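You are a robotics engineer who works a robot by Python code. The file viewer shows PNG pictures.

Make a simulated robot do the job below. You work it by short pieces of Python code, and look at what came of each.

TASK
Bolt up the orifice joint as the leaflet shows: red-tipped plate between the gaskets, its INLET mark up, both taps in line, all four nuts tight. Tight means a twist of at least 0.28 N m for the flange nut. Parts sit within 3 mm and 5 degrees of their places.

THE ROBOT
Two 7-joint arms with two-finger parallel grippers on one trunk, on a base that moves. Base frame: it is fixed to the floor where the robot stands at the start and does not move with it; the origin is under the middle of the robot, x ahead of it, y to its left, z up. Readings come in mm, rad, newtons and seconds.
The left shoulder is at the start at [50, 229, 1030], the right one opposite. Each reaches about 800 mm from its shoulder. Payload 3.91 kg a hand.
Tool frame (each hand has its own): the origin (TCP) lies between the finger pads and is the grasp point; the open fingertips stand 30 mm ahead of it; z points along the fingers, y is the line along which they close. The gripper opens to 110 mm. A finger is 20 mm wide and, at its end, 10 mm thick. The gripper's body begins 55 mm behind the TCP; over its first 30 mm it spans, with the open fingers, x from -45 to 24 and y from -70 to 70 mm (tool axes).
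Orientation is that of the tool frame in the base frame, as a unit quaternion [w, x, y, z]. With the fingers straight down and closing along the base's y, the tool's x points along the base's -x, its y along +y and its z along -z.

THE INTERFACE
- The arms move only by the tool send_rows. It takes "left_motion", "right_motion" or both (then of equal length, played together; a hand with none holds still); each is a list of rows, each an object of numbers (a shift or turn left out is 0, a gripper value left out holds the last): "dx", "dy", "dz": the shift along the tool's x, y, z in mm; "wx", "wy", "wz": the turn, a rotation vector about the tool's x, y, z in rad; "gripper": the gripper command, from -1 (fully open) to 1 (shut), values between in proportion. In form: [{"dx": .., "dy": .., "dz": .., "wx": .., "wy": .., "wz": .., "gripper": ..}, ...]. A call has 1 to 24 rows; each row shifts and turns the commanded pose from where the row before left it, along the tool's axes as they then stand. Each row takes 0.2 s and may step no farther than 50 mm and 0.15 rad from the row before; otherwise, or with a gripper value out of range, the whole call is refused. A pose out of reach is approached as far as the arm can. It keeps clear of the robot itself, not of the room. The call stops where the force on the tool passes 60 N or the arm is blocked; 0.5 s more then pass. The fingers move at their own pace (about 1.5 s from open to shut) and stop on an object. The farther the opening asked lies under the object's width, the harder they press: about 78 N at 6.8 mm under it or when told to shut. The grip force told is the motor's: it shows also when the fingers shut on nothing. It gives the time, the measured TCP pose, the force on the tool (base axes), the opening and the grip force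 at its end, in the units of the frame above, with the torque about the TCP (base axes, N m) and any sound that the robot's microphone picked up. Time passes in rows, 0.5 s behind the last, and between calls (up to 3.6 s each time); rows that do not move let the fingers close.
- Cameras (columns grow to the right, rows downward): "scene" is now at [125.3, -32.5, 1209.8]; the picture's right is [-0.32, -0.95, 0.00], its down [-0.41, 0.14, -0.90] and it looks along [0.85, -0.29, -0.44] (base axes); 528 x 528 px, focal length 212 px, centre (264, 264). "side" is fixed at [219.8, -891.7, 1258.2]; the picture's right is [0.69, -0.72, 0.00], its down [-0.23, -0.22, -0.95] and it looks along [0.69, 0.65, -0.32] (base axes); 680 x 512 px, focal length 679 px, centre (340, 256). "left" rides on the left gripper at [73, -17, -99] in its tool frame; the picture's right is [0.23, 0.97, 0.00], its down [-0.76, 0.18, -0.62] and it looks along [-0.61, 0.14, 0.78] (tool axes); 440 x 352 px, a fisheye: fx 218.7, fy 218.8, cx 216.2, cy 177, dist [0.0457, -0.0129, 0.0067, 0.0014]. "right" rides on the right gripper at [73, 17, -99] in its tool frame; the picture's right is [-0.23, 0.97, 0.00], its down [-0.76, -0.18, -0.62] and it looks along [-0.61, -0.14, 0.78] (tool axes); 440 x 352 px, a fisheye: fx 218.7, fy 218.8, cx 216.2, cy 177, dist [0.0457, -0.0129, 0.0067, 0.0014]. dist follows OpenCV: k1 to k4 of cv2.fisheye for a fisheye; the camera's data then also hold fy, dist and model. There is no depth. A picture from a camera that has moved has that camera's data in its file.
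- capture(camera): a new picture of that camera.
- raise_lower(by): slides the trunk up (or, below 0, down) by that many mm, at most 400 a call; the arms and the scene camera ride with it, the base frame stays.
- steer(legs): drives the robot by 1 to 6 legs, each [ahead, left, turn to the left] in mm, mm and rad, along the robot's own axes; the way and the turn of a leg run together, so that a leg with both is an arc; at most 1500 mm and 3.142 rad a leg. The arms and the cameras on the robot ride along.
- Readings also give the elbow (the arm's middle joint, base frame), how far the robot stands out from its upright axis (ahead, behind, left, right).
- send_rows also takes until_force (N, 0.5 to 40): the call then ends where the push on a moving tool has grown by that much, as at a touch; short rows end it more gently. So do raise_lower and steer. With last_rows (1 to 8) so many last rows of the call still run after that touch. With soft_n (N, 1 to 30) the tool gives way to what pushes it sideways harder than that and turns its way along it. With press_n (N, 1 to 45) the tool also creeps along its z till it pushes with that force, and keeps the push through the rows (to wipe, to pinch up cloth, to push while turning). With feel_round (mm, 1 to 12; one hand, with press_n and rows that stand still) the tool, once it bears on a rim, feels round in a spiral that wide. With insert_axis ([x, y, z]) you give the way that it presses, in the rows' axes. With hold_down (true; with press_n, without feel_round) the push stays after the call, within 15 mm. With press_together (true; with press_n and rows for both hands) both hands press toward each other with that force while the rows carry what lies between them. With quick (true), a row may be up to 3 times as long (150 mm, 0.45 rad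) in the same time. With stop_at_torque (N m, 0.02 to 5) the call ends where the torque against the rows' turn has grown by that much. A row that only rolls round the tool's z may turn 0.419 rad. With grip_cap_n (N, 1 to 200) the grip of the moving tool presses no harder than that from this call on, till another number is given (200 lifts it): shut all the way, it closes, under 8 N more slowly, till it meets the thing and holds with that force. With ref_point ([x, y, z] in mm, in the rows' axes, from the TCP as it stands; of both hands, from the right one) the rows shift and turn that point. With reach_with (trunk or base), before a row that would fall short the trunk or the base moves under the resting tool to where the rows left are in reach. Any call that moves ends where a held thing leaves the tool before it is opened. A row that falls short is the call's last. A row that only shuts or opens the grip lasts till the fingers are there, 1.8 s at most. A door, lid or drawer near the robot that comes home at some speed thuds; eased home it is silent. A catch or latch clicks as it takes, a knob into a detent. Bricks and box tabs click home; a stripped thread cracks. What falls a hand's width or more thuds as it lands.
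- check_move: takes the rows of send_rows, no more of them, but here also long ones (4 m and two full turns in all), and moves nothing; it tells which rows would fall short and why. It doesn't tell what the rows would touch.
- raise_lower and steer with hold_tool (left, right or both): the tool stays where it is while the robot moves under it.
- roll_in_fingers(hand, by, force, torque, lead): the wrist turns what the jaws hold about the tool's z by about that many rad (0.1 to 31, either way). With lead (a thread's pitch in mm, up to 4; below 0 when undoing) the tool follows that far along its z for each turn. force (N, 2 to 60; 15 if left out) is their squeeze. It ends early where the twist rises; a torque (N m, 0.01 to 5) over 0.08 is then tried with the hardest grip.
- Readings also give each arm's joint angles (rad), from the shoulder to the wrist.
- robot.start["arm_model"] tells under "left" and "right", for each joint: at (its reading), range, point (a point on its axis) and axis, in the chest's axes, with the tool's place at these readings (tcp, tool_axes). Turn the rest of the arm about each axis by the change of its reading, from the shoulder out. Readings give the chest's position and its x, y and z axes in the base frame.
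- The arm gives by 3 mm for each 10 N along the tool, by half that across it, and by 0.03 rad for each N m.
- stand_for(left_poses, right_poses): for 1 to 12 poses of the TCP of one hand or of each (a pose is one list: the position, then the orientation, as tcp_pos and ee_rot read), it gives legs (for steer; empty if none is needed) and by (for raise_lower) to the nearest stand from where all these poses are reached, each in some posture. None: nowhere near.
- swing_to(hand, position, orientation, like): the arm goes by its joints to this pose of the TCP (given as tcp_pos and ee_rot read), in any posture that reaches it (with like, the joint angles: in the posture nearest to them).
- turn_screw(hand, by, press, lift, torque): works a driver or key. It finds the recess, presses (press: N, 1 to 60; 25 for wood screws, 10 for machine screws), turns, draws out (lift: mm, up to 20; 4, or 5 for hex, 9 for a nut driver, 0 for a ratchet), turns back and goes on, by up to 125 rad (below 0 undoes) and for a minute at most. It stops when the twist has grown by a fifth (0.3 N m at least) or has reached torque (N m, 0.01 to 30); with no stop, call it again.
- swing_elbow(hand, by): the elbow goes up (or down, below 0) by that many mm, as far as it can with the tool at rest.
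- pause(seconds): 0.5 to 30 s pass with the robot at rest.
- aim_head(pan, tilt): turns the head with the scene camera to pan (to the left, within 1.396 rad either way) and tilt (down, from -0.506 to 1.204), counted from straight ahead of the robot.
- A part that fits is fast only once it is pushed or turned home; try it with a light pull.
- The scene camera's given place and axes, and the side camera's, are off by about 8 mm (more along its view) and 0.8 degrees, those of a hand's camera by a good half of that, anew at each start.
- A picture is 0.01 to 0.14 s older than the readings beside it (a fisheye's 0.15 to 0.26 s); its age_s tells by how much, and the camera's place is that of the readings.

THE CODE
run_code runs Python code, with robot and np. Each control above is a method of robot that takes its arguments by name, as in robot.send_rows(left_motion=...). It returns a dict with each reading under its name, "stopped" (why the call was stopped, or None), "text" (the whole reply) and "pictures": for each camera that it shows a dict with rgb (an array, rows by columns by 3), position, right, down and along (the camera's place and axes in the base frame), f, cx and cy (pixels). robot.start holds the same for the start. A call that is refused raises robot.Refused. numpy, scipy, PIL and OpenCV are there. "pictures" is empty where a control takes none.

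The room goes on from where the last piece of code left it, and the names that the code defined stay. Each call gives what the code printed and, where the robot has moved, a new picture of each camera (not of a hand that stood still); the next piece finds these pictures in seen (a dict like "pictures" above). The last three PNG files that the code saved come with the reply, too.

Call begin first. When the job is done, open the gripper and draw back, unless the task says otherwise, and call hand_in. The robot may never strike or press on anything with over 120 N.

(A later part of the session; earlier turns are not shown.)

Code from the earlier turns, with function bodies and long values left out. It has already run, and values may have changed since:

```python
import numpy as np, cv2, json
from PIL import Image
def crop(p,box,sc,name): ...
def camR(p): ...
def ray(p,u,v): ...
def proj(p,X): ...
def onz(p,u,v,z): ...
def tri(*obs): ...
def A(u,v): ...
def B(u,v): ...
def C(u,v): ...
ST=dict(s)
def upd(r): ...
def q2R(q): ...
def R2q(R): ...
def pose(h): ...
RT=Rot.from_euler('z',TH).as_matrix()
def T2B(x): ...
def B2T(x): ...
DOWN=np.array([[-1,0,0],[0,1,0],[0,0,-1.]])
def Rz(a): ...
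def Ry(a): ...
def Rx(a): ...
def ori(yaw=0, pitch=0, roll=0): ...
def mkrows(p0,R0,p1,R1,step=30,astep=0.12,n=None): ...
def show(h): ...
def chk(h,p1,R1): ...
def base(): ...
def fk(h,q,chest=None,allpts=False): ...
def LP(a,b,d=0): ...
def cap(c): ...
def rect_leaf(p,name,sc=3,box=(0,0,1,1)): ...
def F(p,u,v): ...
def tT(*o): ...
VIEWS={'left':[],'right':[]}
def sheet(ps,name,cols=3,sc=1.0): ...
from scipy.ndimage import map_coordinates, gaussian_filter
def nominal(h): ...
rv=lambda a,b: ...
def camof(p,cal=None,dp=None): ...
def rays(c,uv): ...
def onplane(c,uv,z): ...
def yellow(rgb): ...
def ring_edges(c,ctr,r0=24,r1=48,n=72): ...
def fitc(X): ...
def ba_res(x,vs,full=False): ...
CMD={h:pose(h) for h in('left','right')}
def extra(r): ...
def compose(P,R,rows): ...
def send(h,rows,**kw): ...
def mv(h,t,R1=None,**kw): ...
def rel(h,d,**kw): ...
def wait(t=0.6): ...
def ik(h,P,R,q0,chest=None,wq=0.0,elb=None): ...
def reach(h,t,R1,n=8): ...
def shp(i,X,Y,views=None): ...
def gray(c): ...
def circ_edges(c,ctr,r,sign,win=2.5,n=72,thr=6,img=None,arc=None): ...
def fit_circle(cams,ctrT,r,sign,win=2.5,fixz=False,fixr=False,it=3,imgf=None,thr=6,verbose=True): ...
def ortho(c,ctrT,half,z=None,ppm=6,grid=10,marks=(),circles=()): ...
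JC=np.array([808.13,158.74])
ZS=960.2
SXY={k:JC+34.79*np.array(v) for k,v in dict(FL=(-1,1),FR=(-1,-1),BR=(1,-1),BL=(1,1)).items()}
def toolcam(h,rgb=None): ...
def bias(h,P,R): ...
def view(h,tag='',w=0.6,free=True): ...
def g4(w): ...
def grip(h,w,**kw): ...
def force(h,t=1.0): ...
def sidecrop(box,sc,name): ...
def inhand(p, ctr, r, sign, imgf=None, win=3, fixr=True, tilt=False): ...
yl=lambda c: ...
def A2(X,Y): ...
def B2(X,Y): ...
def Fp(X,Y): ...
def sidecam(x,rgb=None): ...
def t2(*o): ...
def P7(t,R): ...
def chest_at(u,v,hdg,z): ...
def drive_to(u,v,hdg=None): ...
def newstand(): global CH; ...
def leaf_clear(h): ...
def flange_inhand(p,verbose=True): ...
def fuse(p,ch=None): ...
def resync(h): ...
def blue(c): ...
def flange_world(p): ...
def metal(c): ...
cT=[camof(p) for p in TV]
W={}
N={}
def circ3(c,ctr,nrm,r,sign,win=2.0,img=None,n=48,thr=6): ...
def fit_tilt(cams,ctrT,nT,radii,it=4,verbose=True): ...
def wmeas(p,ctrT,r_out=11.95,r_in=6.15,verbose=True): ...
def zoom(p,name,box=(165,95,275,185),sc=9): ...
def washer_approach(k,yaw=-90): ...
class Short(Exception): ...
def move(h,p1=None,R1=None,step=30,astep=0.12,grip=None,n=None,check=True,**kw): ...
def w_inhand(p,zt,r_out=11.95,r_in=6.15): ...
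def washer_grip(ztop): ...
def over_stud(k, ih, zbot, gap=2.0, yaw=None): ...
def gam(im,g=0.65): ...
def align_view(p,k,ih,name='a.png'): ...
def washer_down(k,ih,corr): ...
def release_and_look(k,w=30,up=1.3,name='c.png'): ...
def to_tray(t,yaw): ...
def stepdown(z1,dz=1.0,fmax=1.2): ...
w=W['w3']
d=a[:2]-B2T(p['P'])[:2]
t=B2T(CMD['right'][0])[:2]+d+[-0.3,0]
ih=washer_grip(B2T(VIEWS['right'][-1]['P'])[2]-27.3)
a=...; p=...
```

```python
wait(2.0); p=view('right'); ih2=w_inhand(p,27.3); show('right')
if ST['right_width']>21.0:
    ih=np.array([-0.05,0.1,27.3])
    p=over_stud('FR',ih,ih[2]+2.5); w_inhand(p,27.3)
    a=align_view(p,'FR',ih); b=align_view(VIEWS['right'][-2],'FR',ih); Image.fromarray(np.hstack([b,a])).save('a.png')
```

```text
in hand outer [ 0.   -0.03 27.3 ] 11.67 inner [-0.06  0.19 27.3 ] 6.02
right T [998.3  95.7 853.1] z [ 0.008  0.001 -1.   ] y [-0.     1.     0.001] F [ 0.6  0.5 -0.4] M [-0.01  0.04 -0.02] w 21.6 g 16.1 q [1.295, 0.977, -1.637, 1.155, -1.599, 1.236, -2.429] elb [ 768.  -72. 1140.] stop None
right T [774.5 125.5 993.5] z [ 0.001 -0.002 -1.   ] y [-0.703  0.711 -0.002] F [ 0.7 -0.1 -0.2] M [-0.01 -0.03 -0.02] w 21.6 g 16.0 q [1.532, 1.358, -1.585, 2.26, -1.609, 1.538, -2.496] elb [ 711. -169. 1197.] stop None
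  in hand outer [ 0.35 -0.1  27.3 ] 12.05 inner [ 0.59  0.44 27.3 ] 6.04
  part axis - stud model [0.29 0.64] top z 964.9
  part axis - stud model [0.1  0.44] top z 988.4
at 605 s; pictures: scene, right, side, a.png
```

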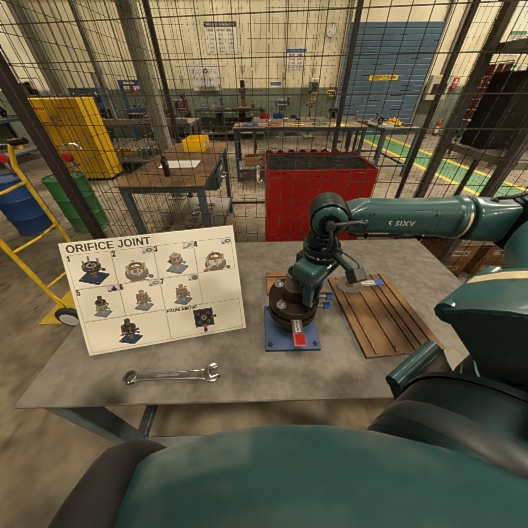

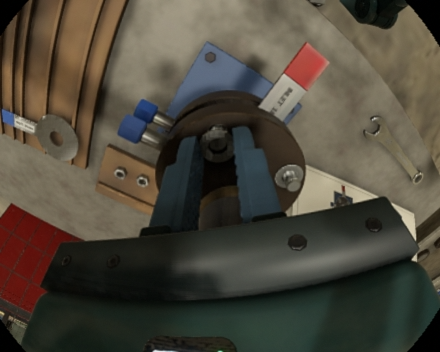

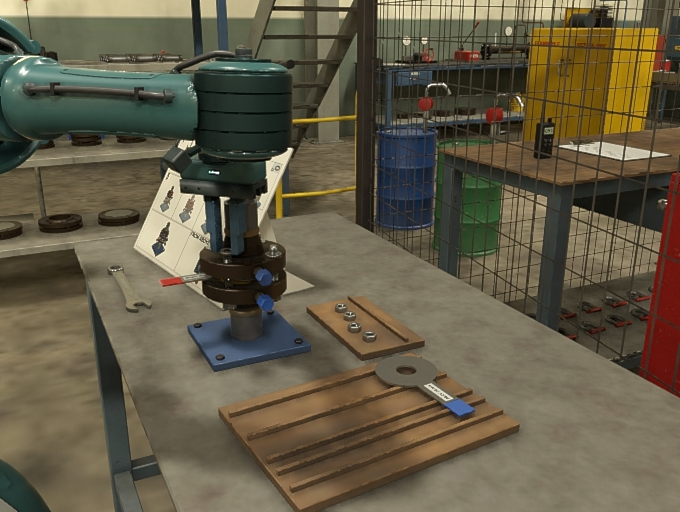

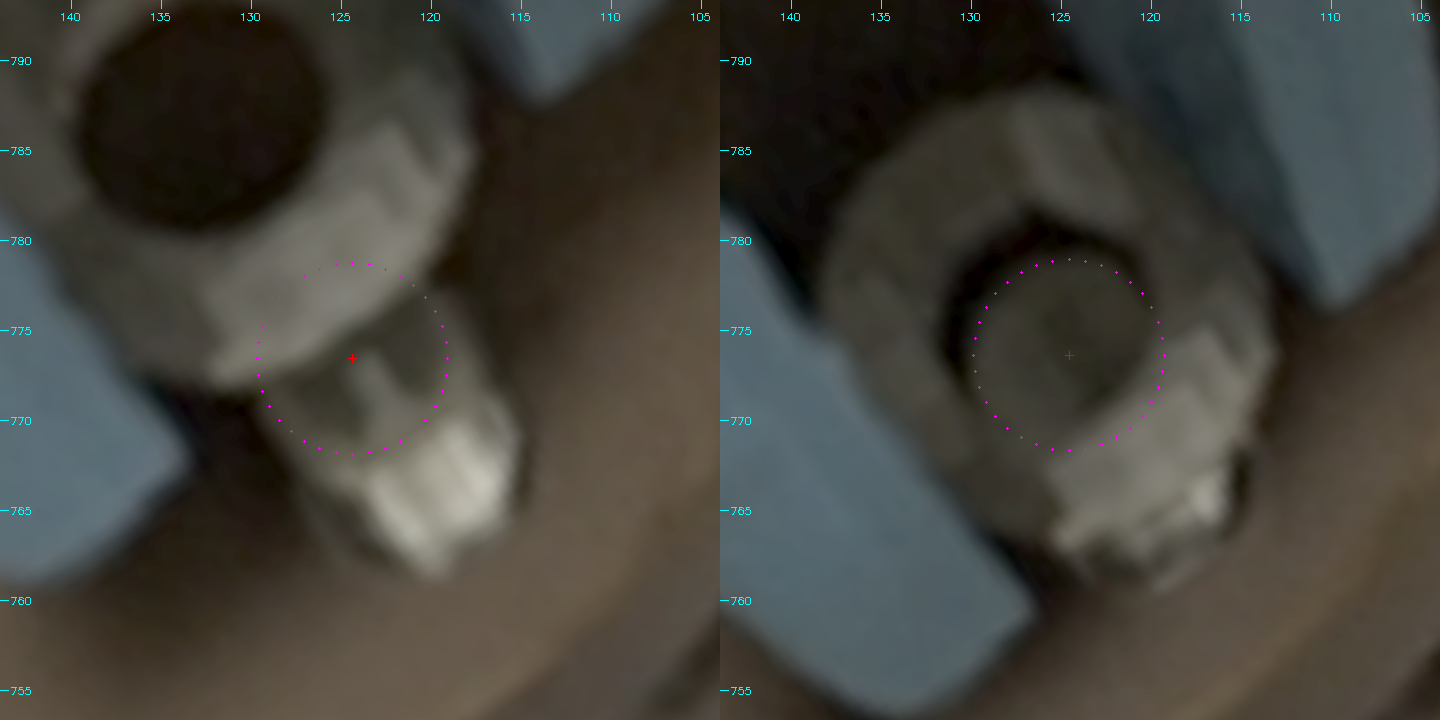

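```python
rel('right',[-0.1,-0.35,0])
stepdown(975)
p=view('right',free=False); show('right'); zoom(p,'a.png')
```

```text
991.0 [-0.1 -0.2 -0. ] [-0.01 -0.   -0.01]
   990.0 [-0.4 -0.6  1.2] [-0.02  0.05 -0.01]
   989.0 [-0.2 -0.2  0.5] [-0.04  0.02  0.04]
   988.0 [ 0.3 -0.  -0.1] [-0.   -0.02 -0.06]
   987.0 [-0.   0.1  0.3] [ 0.03 -0.01 -0.03]
   986.0 [ 0.3  0.1 -0. ] [-0.01 -0.    0.  ]
   985.0 [-2.2 -0.   0.3] [-0.03  0.08 -0.01]
   984.0 [-0.9 -0.2  0.5] [-0.02 -0.02 -0.02]
   983.0 [-0.1 -0.3 -0.1] [ 0.03  0.   -0.03]
   982.0 [-0.3 -0.  -0.3] [0.02 0.01 0.02]
   981.0 [0.2 0.2 0.1] [ 0.02 -0.   -0.02]
   980.0 [-2.3  0.3  0.4] [-0.02  0.03  0.  ]
   979.0 [-2.7  0.1  1.2] [-0.02  0.08  0.  ]
right T [773.3 124.5 979.2] z [-0.004 -0.    -1.   ] y [-0.703  0.711  0.003] F [-3.5 -1.3  0.2] M [ 0.    0.04 -0.05] w 21.6 g 16.2 q [1.503, 1.358, -1.6, 2.255, -1.639, 1.506, -2.499] elb [ 711. -169. 1190.] stop None
at 620 s; pictures: scene, right, side, a.png
```

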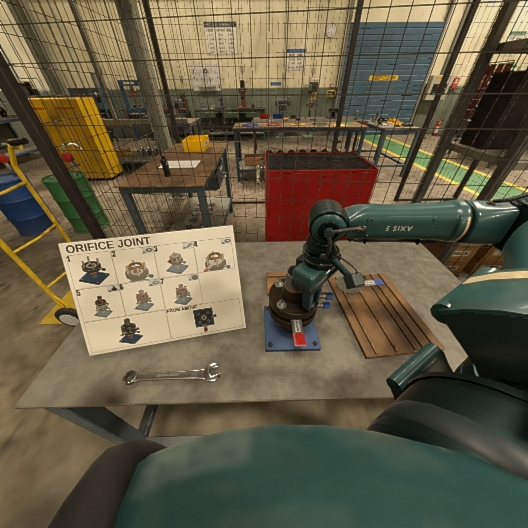

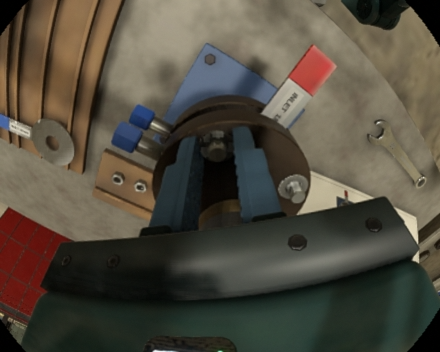

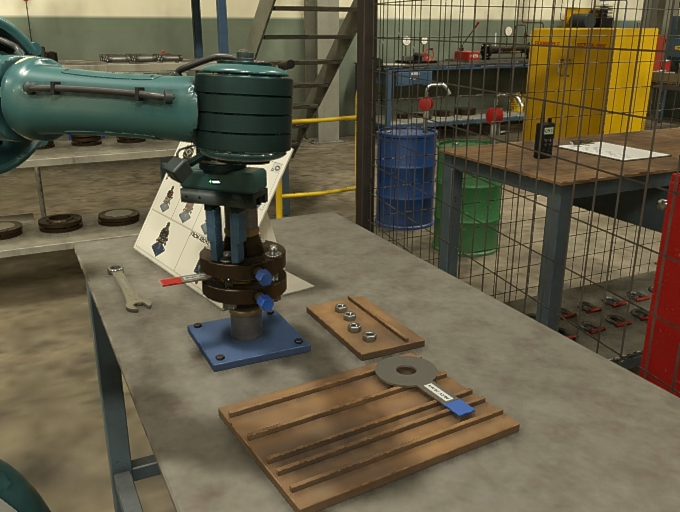

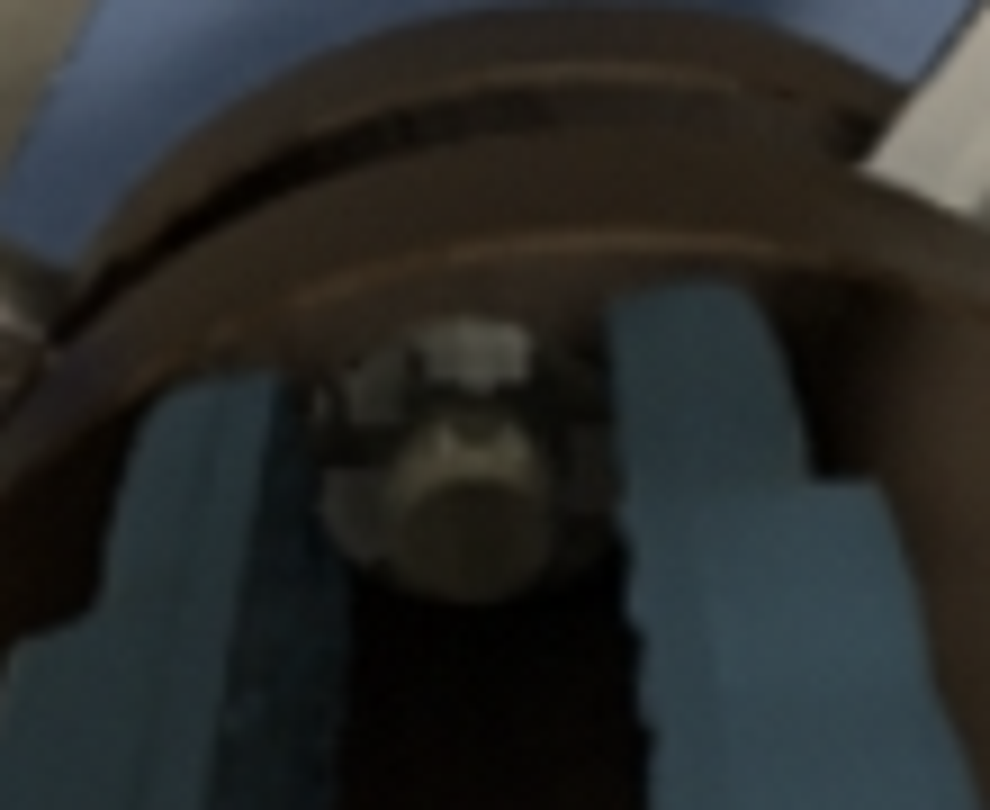

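```python
rel('right',[-0.5,0,0]); stepdown(976,0.7,1.5)
release_and_look('FR',up=0.6)
IV=[]
for yaw,dx,dy in[(0,10,0),(-180,-10,0)]:
    mv('right',[JC[0]+dx,JC[1]+dy,1072],ori(yaw),grip=-1); IV.append(view('right'))
sheet([gam(ortho(camof(p),[*JC,950],70,ppm=4.7,circles=[(*s_,12) for s_ in SXY.values()])) for p in IV],'a.png',2)
sidecrop((150,180,320,330),6,'b.png')
```

```text
978.3 [-0.   0.4  0.1] [-0.01  0.01  0.02]
   977.6 [-0.1  0.2 -0. ] [-0.   -0.02  0.  ]
   976.9 [ 0.1 -0.3  1.5] [-0.02 -0.02 -0.03]
at 637 s; pictures: scene, right, side, c.png, a.png, b.png
```

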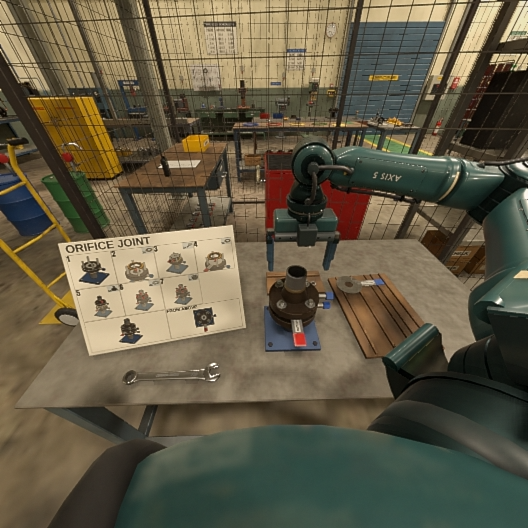

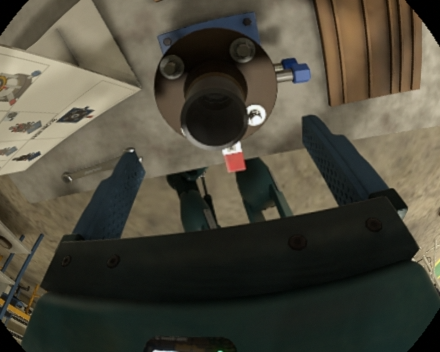

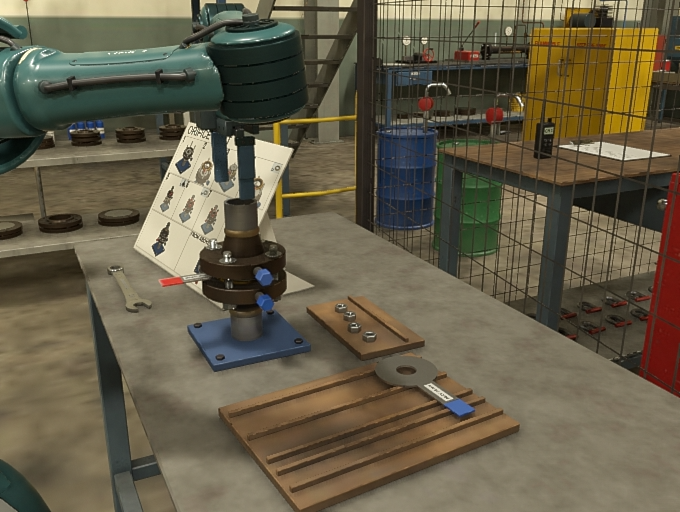

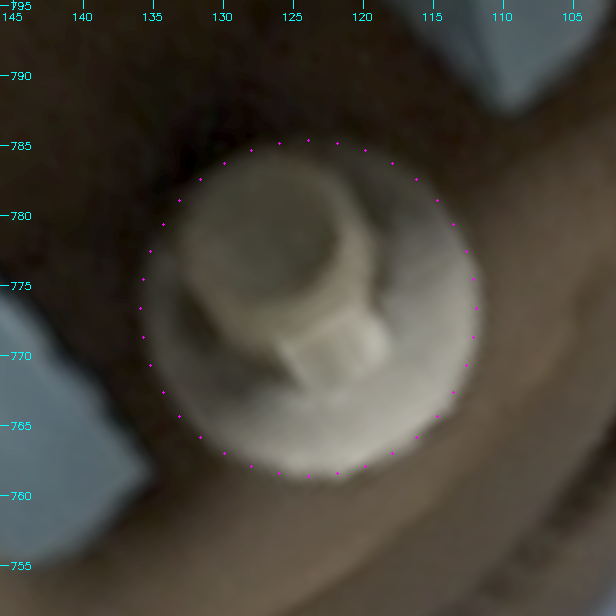

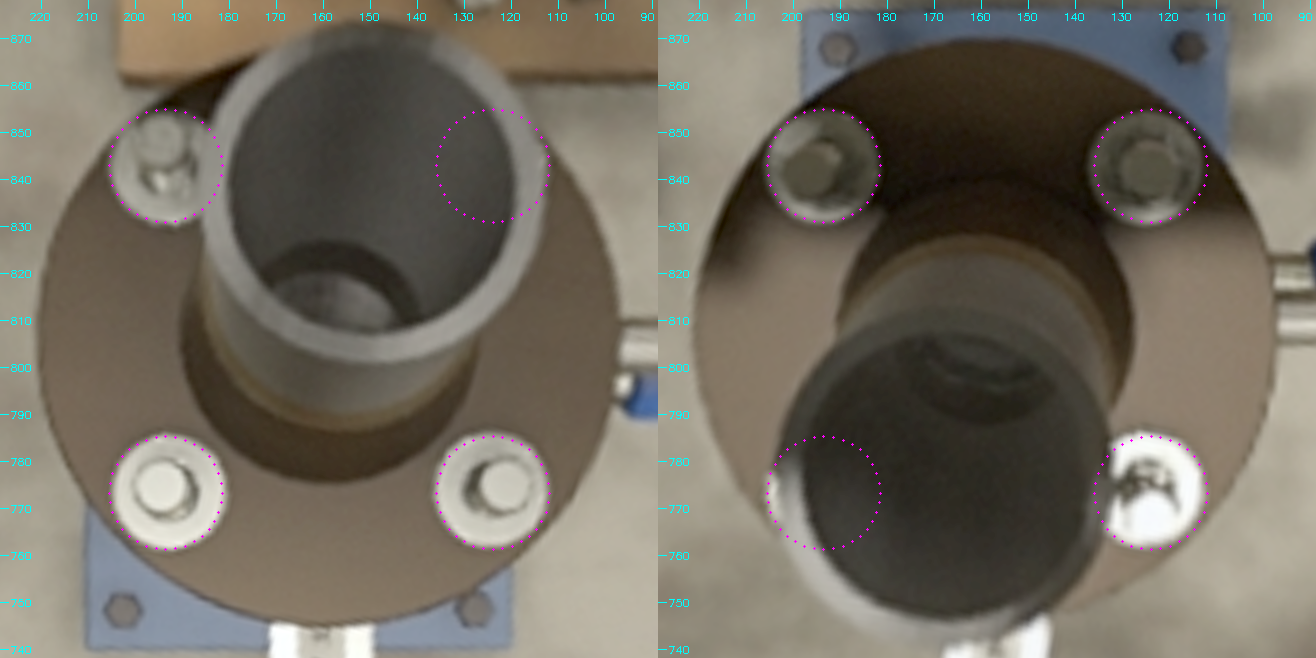

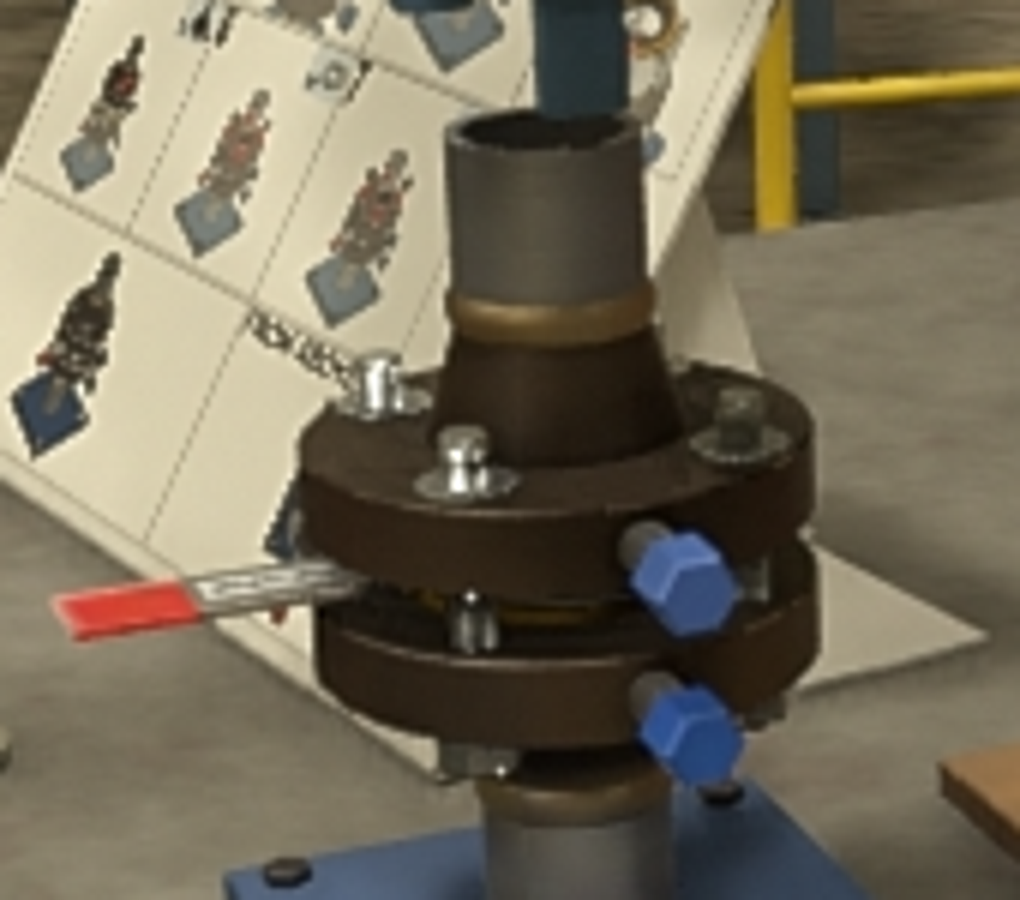

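```python
def hexr(a,phi,af): return af/2/np.cos((a-phi+np.pi/6)%(np.pi/3)-np.pi/6)
def fit_hex(cams,ctrT,af=19.0,phi=None,sign=-1,imgf=metal,verbose=True):
    # phi: direction of a flat's normal in table axes
    ctr=np.array(ctrT,float); aa=np.linspace(0,2*np.pi,120,endpoint=False); Is=[imgf(c) for c in cams]
    def samp(c,I,P): uv=proj(c,T2B(P)); return map_coordinates(I,[uv[...,1],uv[...,0]],order=1,mode='nearest')
    def score(x):
        r=hexr(aa,x[2],x[3]); dirs=np.stack([np.cos(aa),np.sin(aa),0*aa],1); c0=np.r_[x[:2],ctr[2]]; s_=0
        for c,I in zip(cams,Is):
            g=samp(c,I,c0+dirs*(r+0.6)[:,None])-samp(c,I,c0+dirs*(r-0.6)[:,None]); g=np.abs(g) if sign==0 else g*sign
            s_+=np.mean(np.sign(g)*np.sqrt(np.abs(g)))
        return -s_
    from scipy.optimize import minimize
    ph=np.radians(np.arange(0,60,3)) if phi is None else np.radians(phi+np.arange(-9,10,3)); best=min(ph,key=lambda a:score([*ctr[:2],a,af]))
    x0=np.array([*ctr[:2],best,af]); so=minimize(score,x0,method='Nelder-Mead',options=dict(initial_simplex=np.vstack([x0,x0+np.diag([0.4,0.4,0.04,0.3])]),xatol=0.01,fatol=1e-3))
    x=so.x
    if verbose: print('hex',x[:2].round(2),'phi',(np.degrees(x[2])%60).round(1),'af',x[3].round(2),'score',round(-so.fun/len(cams),1))
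    return x[:2],np.degrees(x[2])%60
NPH={}
for k in N:
    use=[c for c in cT if 15<proj(c,T2B(N[k]))[1]<200]; print(k,end=' '); _,NPH[k]=fit_hex(use,N[k])
def room(theta,w,ztip,off=0):
    th=np.radians(theta); best=99
    for z in np.arange(ztip,1025,1.0):
        t=10 if z-ztip<26 else 15.5
        rh=32.6-(z-947.3)*8/30 if z<976 else (26.2 if z<985 else 24.2)
        Y=np.linspace(w/2,w/2+t,20); x=-10+off
        d=np.hypot(49.2+x*np.cos(th)-Y*np.sin(th),x*np.sin(th)+Y*np.cos(th)).min()-rh; best=min(best,d)
    return round(best,1)
for off in(0,2,3):
    for zt in(962,952.5): print(off,zt,[[room(t,w,zt,off) for t in(30,35,40)] for w in(19,26)])
c=camof(IV[0]); fit_circle([camof(p) for p in IV],[*JC,947.3],32.5,1,win=2.5,fixz=True,thr=3)
```

```text
n1 hex [979.54 177.09] phi 15.8 af 18.56 score 8.2
n2 hex [977.18 141.23] phi 24.5 af 18.63 score 9.1
n3 hex [963.67  98.33] phi 4.5 af 18.65 score 9.7
n4 hex [969.34  59.89] phi 12.7 af 18.63 score 9.5
0 962 [[np.float64(4.3), np.float64(2.9), np.float64(1.5)], [np.float64(4.0), np.float64(2.1), np.float64(0.3)]]
0 952.5 [[np.float64(1.8), np.float64(0.3), np.float64(-1.0)], [np.float64(1.4), np.float64(-0.5), np.float64(-2.2)]]
2 962 [[np.float64(6.3), np.float64(4.8), np.float64(3.4)], [np.float64(6.0), np.float64(4.0), np.float64(2.2)]]
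2 952.5 [[np.float64(3.8), np.float64(2.2), np.float64(0.9)], [np.float64(3.4), np.float64(1.5), np.float64(-0.3)]]
3 962 [[np.float64(7.3), np.float64(5.7), np.float64(4.3)], [np.float64(7.0), np.float64(5.0), np.float64(3.2)]]
3 952.5 [[np.float64(4.8), np.float64(3.2), np.float64(1.8)], [np.float64(4.4), np.float64(2.5), np.float64(0.7)]]
circle [807.59 158.93 947.3 ] r 32.14 n [43, 27] mad 0.24
at 637 s; pictures: none, as the robot has not moved
```

```python
OFF=2.0
def nut_approach(k):
    n=np.r_[N[k][:2]+[0.3,0],821.8]; yaw=NPH[k]-90; R=ori(yaw); o=B2T(R[:,0])[:2]*OFF
    c=B2T(CMD['right'][0]); mv('right',[n[0]-30,n[1],1072],R,grip=g4(30)); mv('right',[*(n[:2]+o),880])
    mv('right',[*(n[:2]+o),857],step=10); p=view('right')
    xy,ph=fit_hex([camof(p)],n,18.7,NPH[k]); d=xy+o-B2T(p['P'])[:2]; print('  corr',d.round(2))
    t=B2T(CMD['right'][0])[:2]+d
    r=mv('right',[*t,843.8],step=2,until_force=3.5); p=view('right'); show('right')
    xy,ph=fit_hex([camof(p)],n,18.7,NPH[k]); loc=(T2B([*xy,821.8])-p['P'])@p['R']; print('  nut in tool',loc.round(2)); zoom(p,'a.png'); return loc
def n_inhand(p,zt,x0=-2):
    q=dict(p); q['P']=np.zeros(3); q['R']=RT@DOWN; c=camof(q)
    xy,ph=fit_hex([c],DOWN@np.array([x0,0,zt]),18.7,30,sign=0,verbose=False); b,rb=inhand(p,[-xy[0],xy[1],zt],6.15,0,metal,win=1.2,fixr=False)
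    print('  nut in hand hex',np.array([-xy[0],xy[1]]).round(2),'rot',round(ph-30,1),'hole',b.round(2),rb.round(2)); return np.array([(b[0]-xy[0])/2,(b[1]+xy[1])/2,zt])
def nut_grip(loc):
    grip('right',0,grip_cap_n=20); wait(); rel('right',[0,0,14],step=4)
    p=view('right'); ih=n_inhand(p,loc[2],loc[0]); show('right'); zoom(p,'b.png'); return ih
loc=nut_approach('n4')
if not ST['stopped'] and abs(loc[1])<1.5: ih=nut_grip(loc)
```

```text
hex [969.99  60.03] phi 11.6 af 18.73 score 9.9
  corr [0.2  0.34]
right T [969.7  61.6 843.9] z [ 0.004 -0.005 -1.   ] y [0.977 0.215 0.003] F [-0.6 -0.2 -0.4] M [-0.01  0.03  0.01] w 31.0 g 0.0 q [1.262, 1.11, -1.648, 1.318, -1.625, 1.194, -1.04] elb [ 752. -110. 1146.] stop None
hex [969.53  59.87] phi 12.6 af 18.72 score 10.4
  nut in tool [-1.73 -0.79 22.24]
  nut in hand hex [-1.7  -0.13] rot -0.4 hole [-1.58 -0.13 22.24] 6.37
right T [969.8  61.8 858.4] z [ 0.004 -0.005 -1.   ] y [0.977 0.215 0.003] F [ 0.3  0.7 -0.6] M [-0.   -0.04 -0.01] w 18.5 g 16.6 q [1.285, 1.127, -1.637, 1.344, -1.627, 1.225, -1.033] elb [ 748. -116. 1150.] stop None
at 651 s; pictures: scene, right, side, a.png, b.png
```

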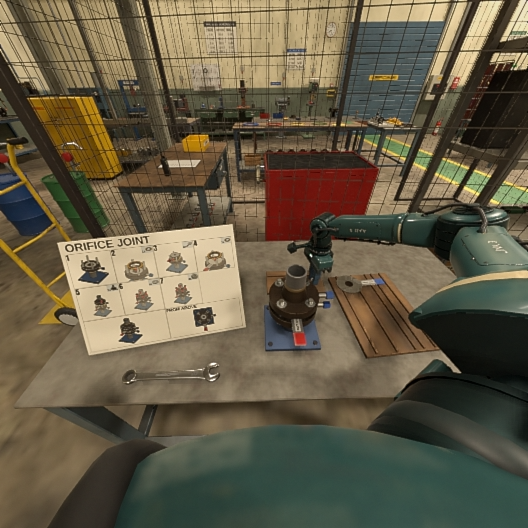

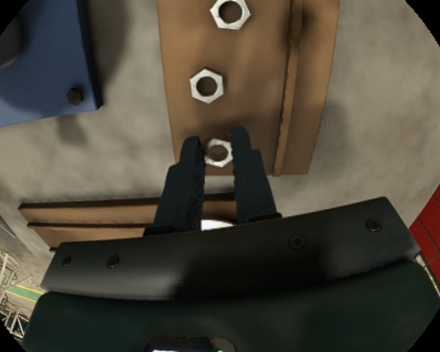

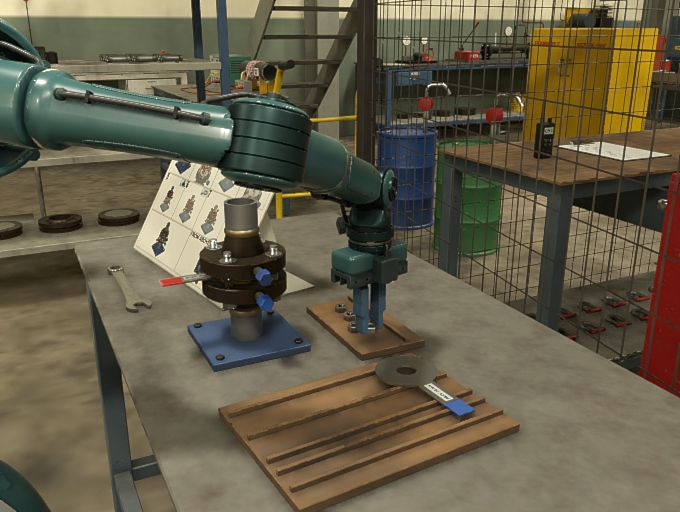

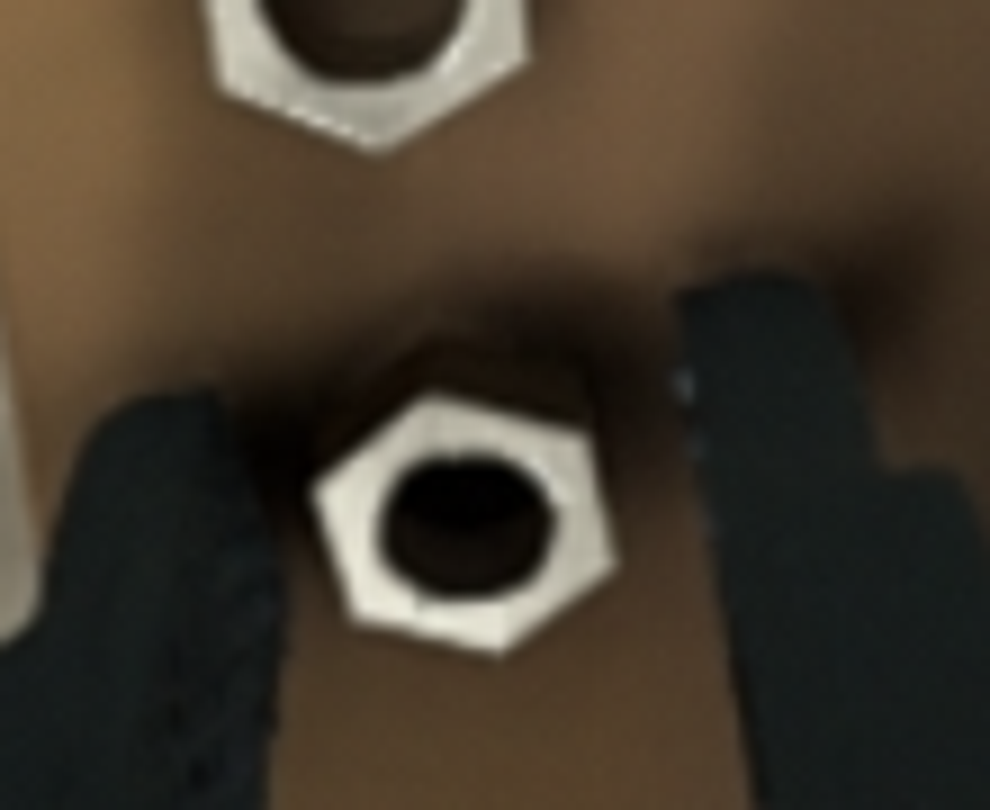

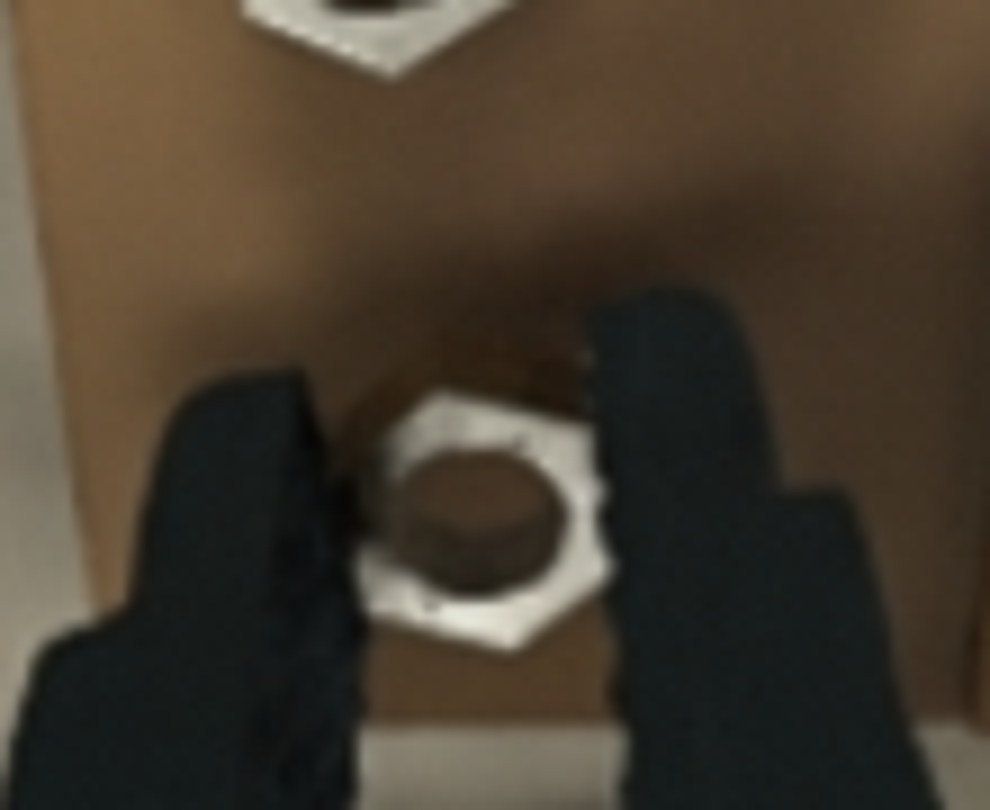

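```python
def nut_over(k,ih,yaw):
    R=ori(yaw); off=B2T(R@np.array([ih[0],ih[1],0]))[:2]; t=SXY[k]-off; zb=ih[2]+10
    c=B2T(CMD['right'][0]); mv('right',[c[0],c[1],1072],step=25); mv('right',[*t,1072],R)
    ims=[]
    for gap in(35,20,2.5):
        mv('right',[*t,ZS+zb+gap],step=15 if gap>10 else 4); p=view('right'); c=camof(p)
        wc=B2T(p['P']+p['R']@np.array([ih[0],ih[1],zb]))
        s1,_=fit_circle([c],[*SXY[k],ZS],5.3,0,win=1.5,fixz=True,fixr=True,verbose=False,thr=3)
        w1,_=fit_circle([c],[*SXY[k],949.9],11.95,-1,win=1.8,fixz=True,fixr=True,verbose=False,thr=3)
        print('gap',gap,'nut axis-model',(wc[:2]-SXY[k]).round(2),'z',wc[2].round(1),'stud seen-model',(s1[:2]-SXY[k]).round(2),'washer seen-model',(w1[:2]-SXY[k]).round(2),'tilt',B2T(p['R'][:,2]).round(4))
        ims.append(gam(ortho(c,[*SXY[k],ZS],17,ppm=14,grid=5,circles=[(wc[0],wc[1],5.3)],marks=[wc])))
    Image.fromarray(np.hstack(ims)).save('a.png'); show('right'); return p
ih=np.array([-1.65,-0.05,22.2])
p=nut_over('BR',ih,-195); sidecrop((200,190,320,290),8,'b.png')
```

```text
gap 35 nut axis-model [-0.07 -0.35] z 995.6 stud seen-model [-0.14 -0.34] washer seen-model [-0.36  0.37] tilt [ 0.001  0.001 -1.   ]
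gap 20 nut axis-model [-0.28  0.14] z 980.9 stud seen-model [0.22 0.25] washer seen-model [0.26 0.77] tilt [ 0.002  0.    -1.   ]
gap 2.5 nut axis-model [ 0.34 -0.15] z 963.1 stud seen-model [0.06 1.15] washer seen-model [0.37 0.3 ] tilt [ 0.001  0.    -1.   ]
right T [844.7 123.7 995.3] z [ 0.  0. -1.] y [-0.251 -0.968  0.   ] F [ 0.2  0.9 -0.8] M [ 0.02 -0.    0.01] w 18.5 g 17.7 q [1.428, 1.288, -1.44, 1.998, -1.611, 1.581, 1.487] elb [ 723. -153. 1182.] stop None
at 662 s; pictures: scene, right, side, a.png, b.png
```

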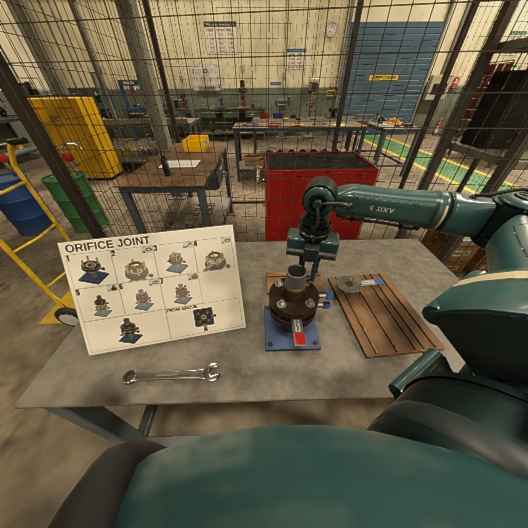

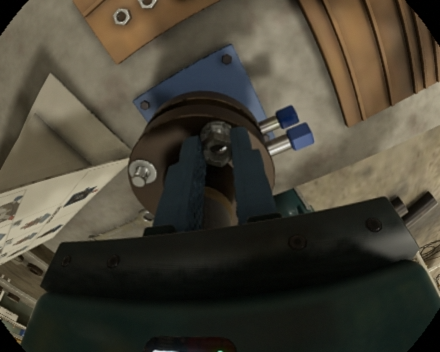

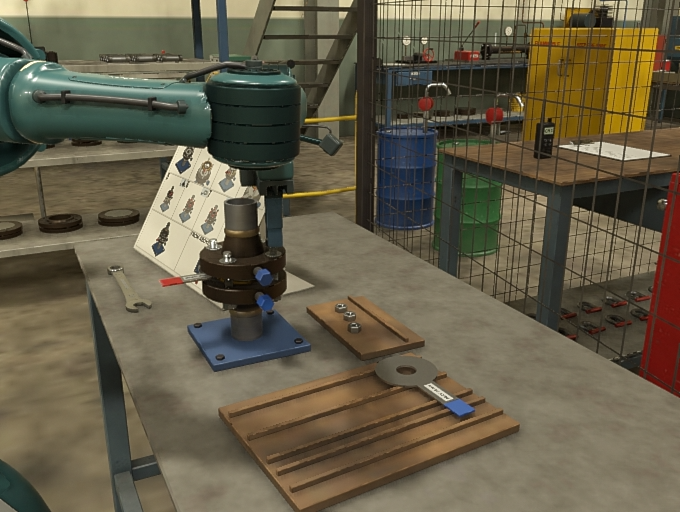

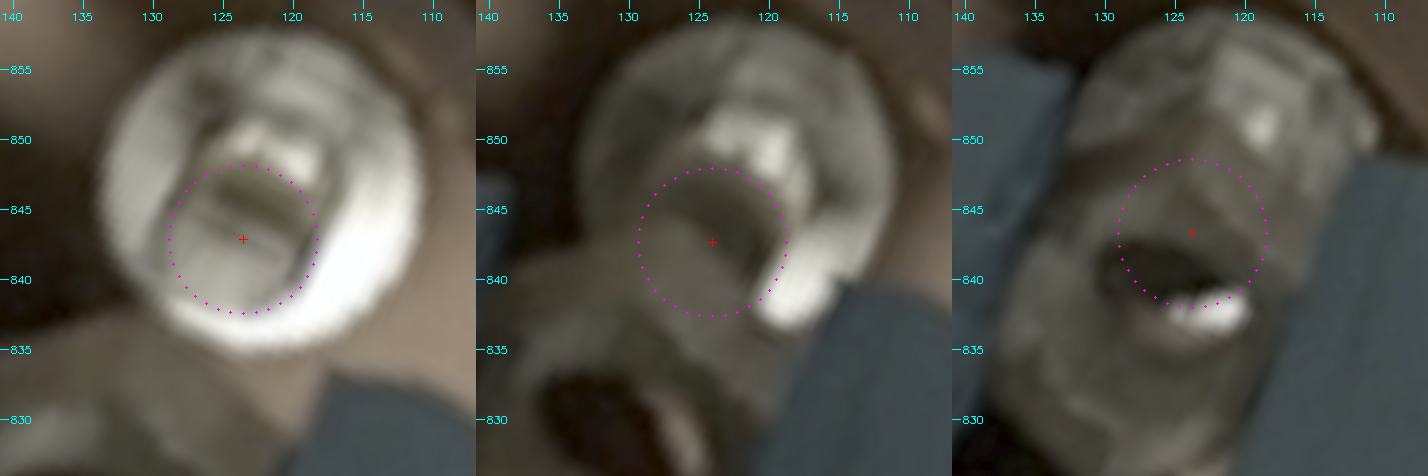

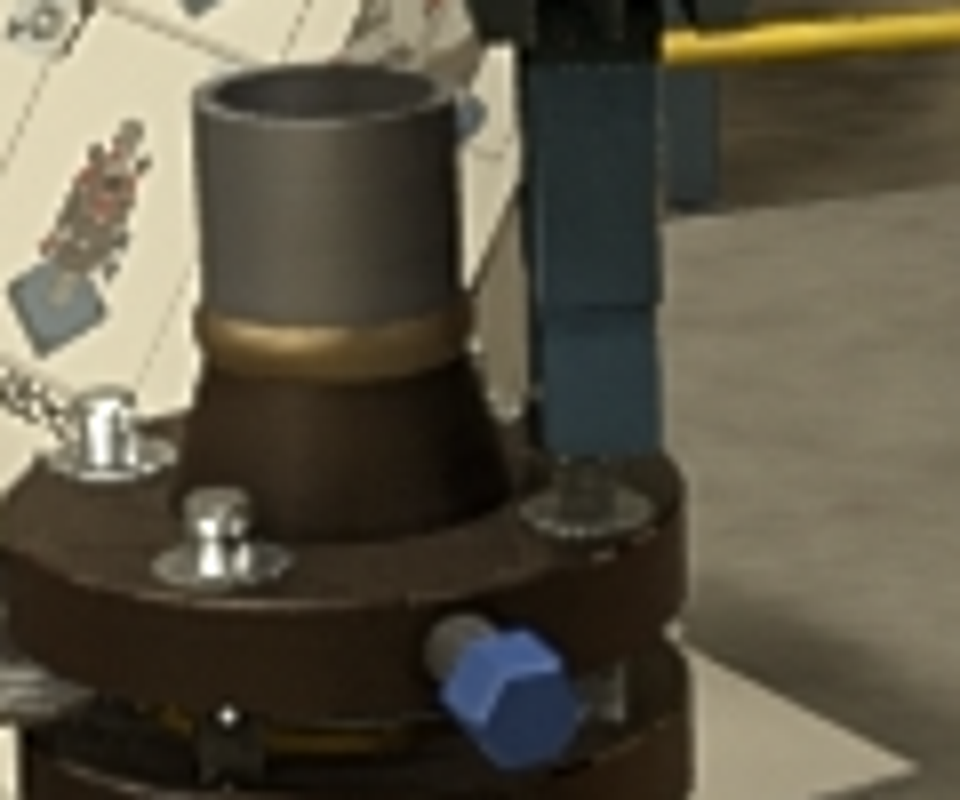

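```python
rel('right',[0,0.15,0])
stepdown(985,0.5,4.0)
p=view('right',free=False); show('right'); print(B2T(p['P']+p['R']@np.array([ih[0],ih[1],32.2]))); zoom(p,'a.png')
```

```text
994.5 [-0.  -0.1 -0. ] [-0.    0.03  0.01]
   994.0 [ 0.5 -0.1 -0.3] [0.   0.   0.01]
   993.5 [ 0.   0.1 -0.1] [ 0.   -0.01  0.03]
   993.0 [ 0.3  0.  -0.3] [ 0.    0.02 -0.01]
   992.5 [-0.   0.4 -0.3] [-0.   -0.02  0.  ]
   992.0 [-0.1 -0.2 -0.2] [-0.02 -0.02  0.  ]
   991.5 [ 0.4 -0.1 -0.2] [0.02 0.02 0.02]
   991.0 [ 0.1 -0.1  0. ] [ 0.01 -0.01  0.01]
   990.5 [-0.1 -0.1 -0.3] [ 0.    0.   -0.01]
   990.0 [ 0.6  0.7 -0.5] [-0.    0.01  0.03]
   989.5 [ 0.1 -0.3  0.2] [-0.02  0.   -0.01]
   989.0 [0.1 0.2 0.2] [ 0.   -0.03  0.01]
   988.5 [ 0.   0.9 -1.5] [ 0.05 -0.04  0.  ]
   988.0 [ 0.1  0.6 -0.1] [-0.04  0.01  0.  ]
   987.5 [ 0.2 -0.1  2.5] [ 0.02  0.02 -0.01]
   987.0 [-0.2 -0.2  2.7] [0.03 0.02 0.01]
   986.5 [-0.3 -0.8  4.6] [-0.02  0.02  0.01]
right T [843.9 123.4 987.4] z [ 0.002  0.    -1.   ] y [-0.251 -0.968 -0.001] F [-1.1 -0.5  4.5] M [-0.01  0.04 -0.02] w 18.5 g 16.8 q [1.414, 1.285, -1.447, 1.995, -1.623, 1.564, 1.487] elb [ 726. -154. 1183.] stop None
[842.393 124.067 956.427]
at 680 s; pictures: scene, right, side, a.png
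```

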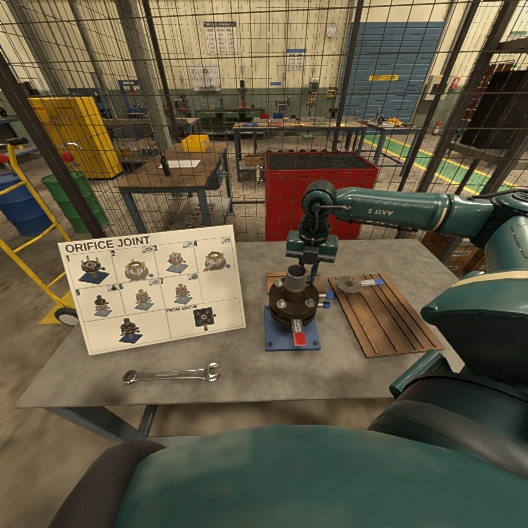

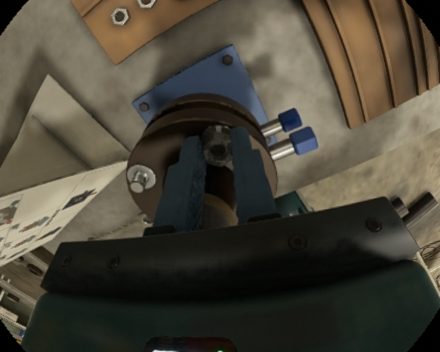

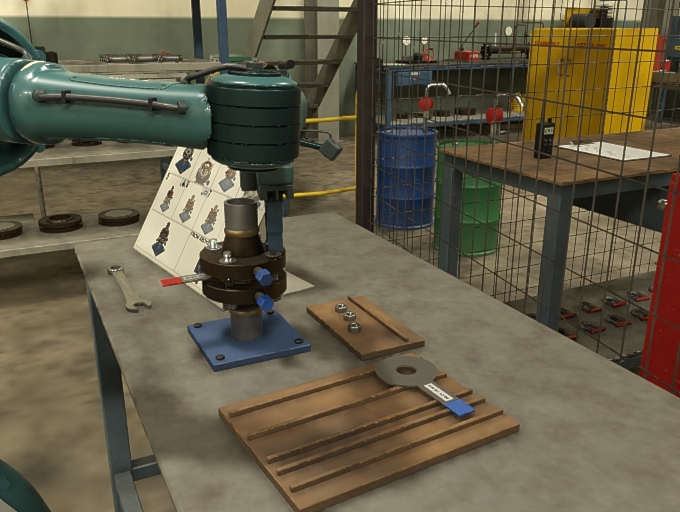

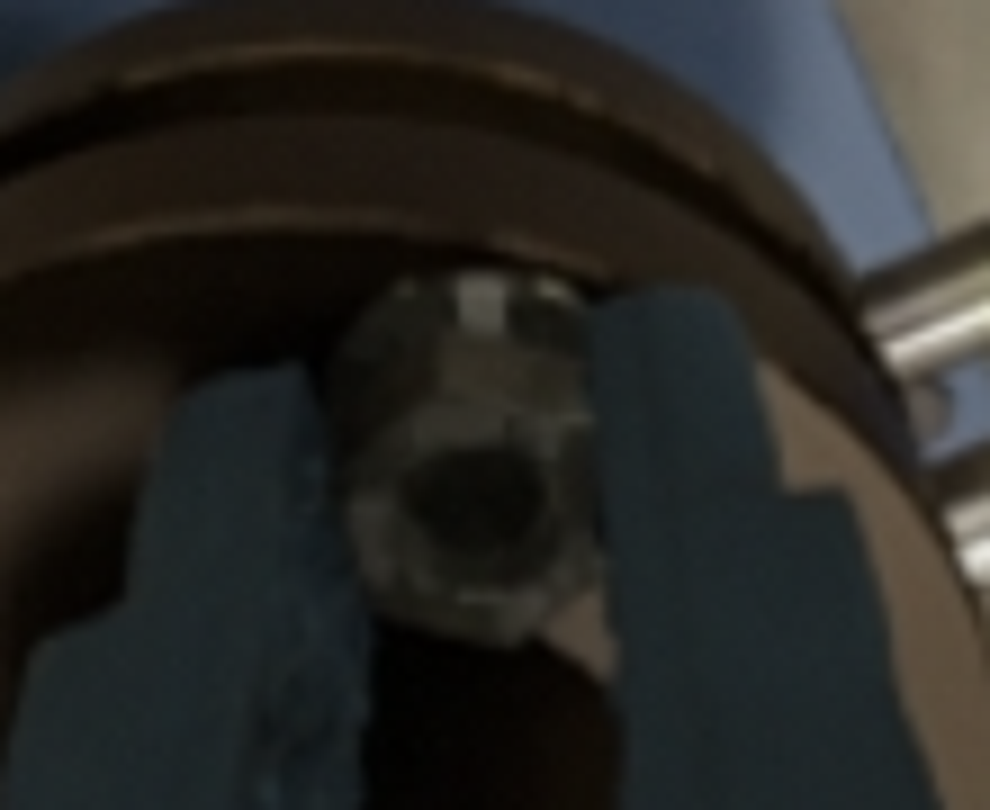

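```python
NS={}
def cur_yaw(ref):
    R=RT.T@CMD['right'][1]; y=np.degrees(np.arctan2(-R[1,0],-R[0,0])); return (y-ref+180)%360-180+ref
def start_nut(k,ih,yaw):
    P,R=CMD['right']; ax=B2T(P+R@np.array([ih[0],ih[1],0])); NS.clear(); NS.update(k=k,ax=ax[:2].copy(),z=ax[2],ih=np.array([ih[0],ih[1],0.]),y0=yaw,yaw=yaw,turned=0.)
def npose(yaw,z=None):
    R=ori(yaw); return T2B([*NS['ax'],NS['z'] if z is None else z])-R@NS['ih'],R
def arc_rows(y1,z1,n):
    rows=[];P,R=CMD['right']; y0=cur_yaw(NS['yaw']); z0=B2T(P)[2]
    for i in range(1,n+1):
        Pn,Rn=npose(y0+(y1-y0)*i/n,z0+(z1-z0)*i/n); rows+=mkrows(P,R,Pn,Rn,n=1); P,R=Pn,Rn
    return rows
def ft(t=0.8,n=1):
    Fs=[];Ms=[]
    for i in range(n):
        r=wait(t if i==0 else 0.5); Fs.append(B2T(r['right_mean force'])); Ms.append(B2T(r['right_wrist_torque']))
    F_=np.mean(Fs,0); M=np.mean(Ms,0)
    arm=B2T(CMD['right'][1]@NS['ih'])/1000   # twist about the nut's axis
    return F_,M[2]-np.cross(arm,F_)[2],M
PITCH=1.75
def turn(dyaw,n=16,tq=0.15):
    y1=NS['yaw']-dyaw; z1=NS['z']-PITCH*dyaw/360
    keep=CMD['right']; rows=arc_rows(y1,z1,n)
    r=send('right',rows,stop_at_torque=tq) if tq else send('right',rows)
    if r['stopped']:
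        y=cur_yaw(NS['yaw']); NS['turned']+=NS['yaw']-y; NS['z']-=PITCH*(NS['yaw']-y)/360; NS['yaw']=y
    else: NS['turned']+=dyaw; NS['yaw']=y1; NS['z']=z1
    return r
start_nut('BR',ih,-195); print(NS)
for i in range(3):
    r=turn(20,7); print(NS['yaw'],*[np.round(x,2) for x in ft()],ST['right_width'],r['stopped'])
    if r['stopped']: break
p=view('right',free=False); zoom(p,'a.png'); sidecrop((200,190,320,290),8,'b.png')
```

```text
{'k': 'BR', 'ax': array([842.998, 124.057]), 'z': np.float64(986.4938075610967), 'ih': array([-1.65, -0.05,  0.  ]), 'y0': -195, 'yaw': -195, 'turned': 0.0}
-215 [ 0.66 -0.37  5.27] 0.0 [0.   0.04 0.  ] 18.5 None
-235 [0.37 2.59 2.47] 0.02 [0.03 0.04 0.02] 18.5 None
-255 [0.3  0.7  3.27] 0.02 [0.04 0.05 0.02] 18.5 None
at 688 s; pictures: scene, right, side, a.png, b.png
```

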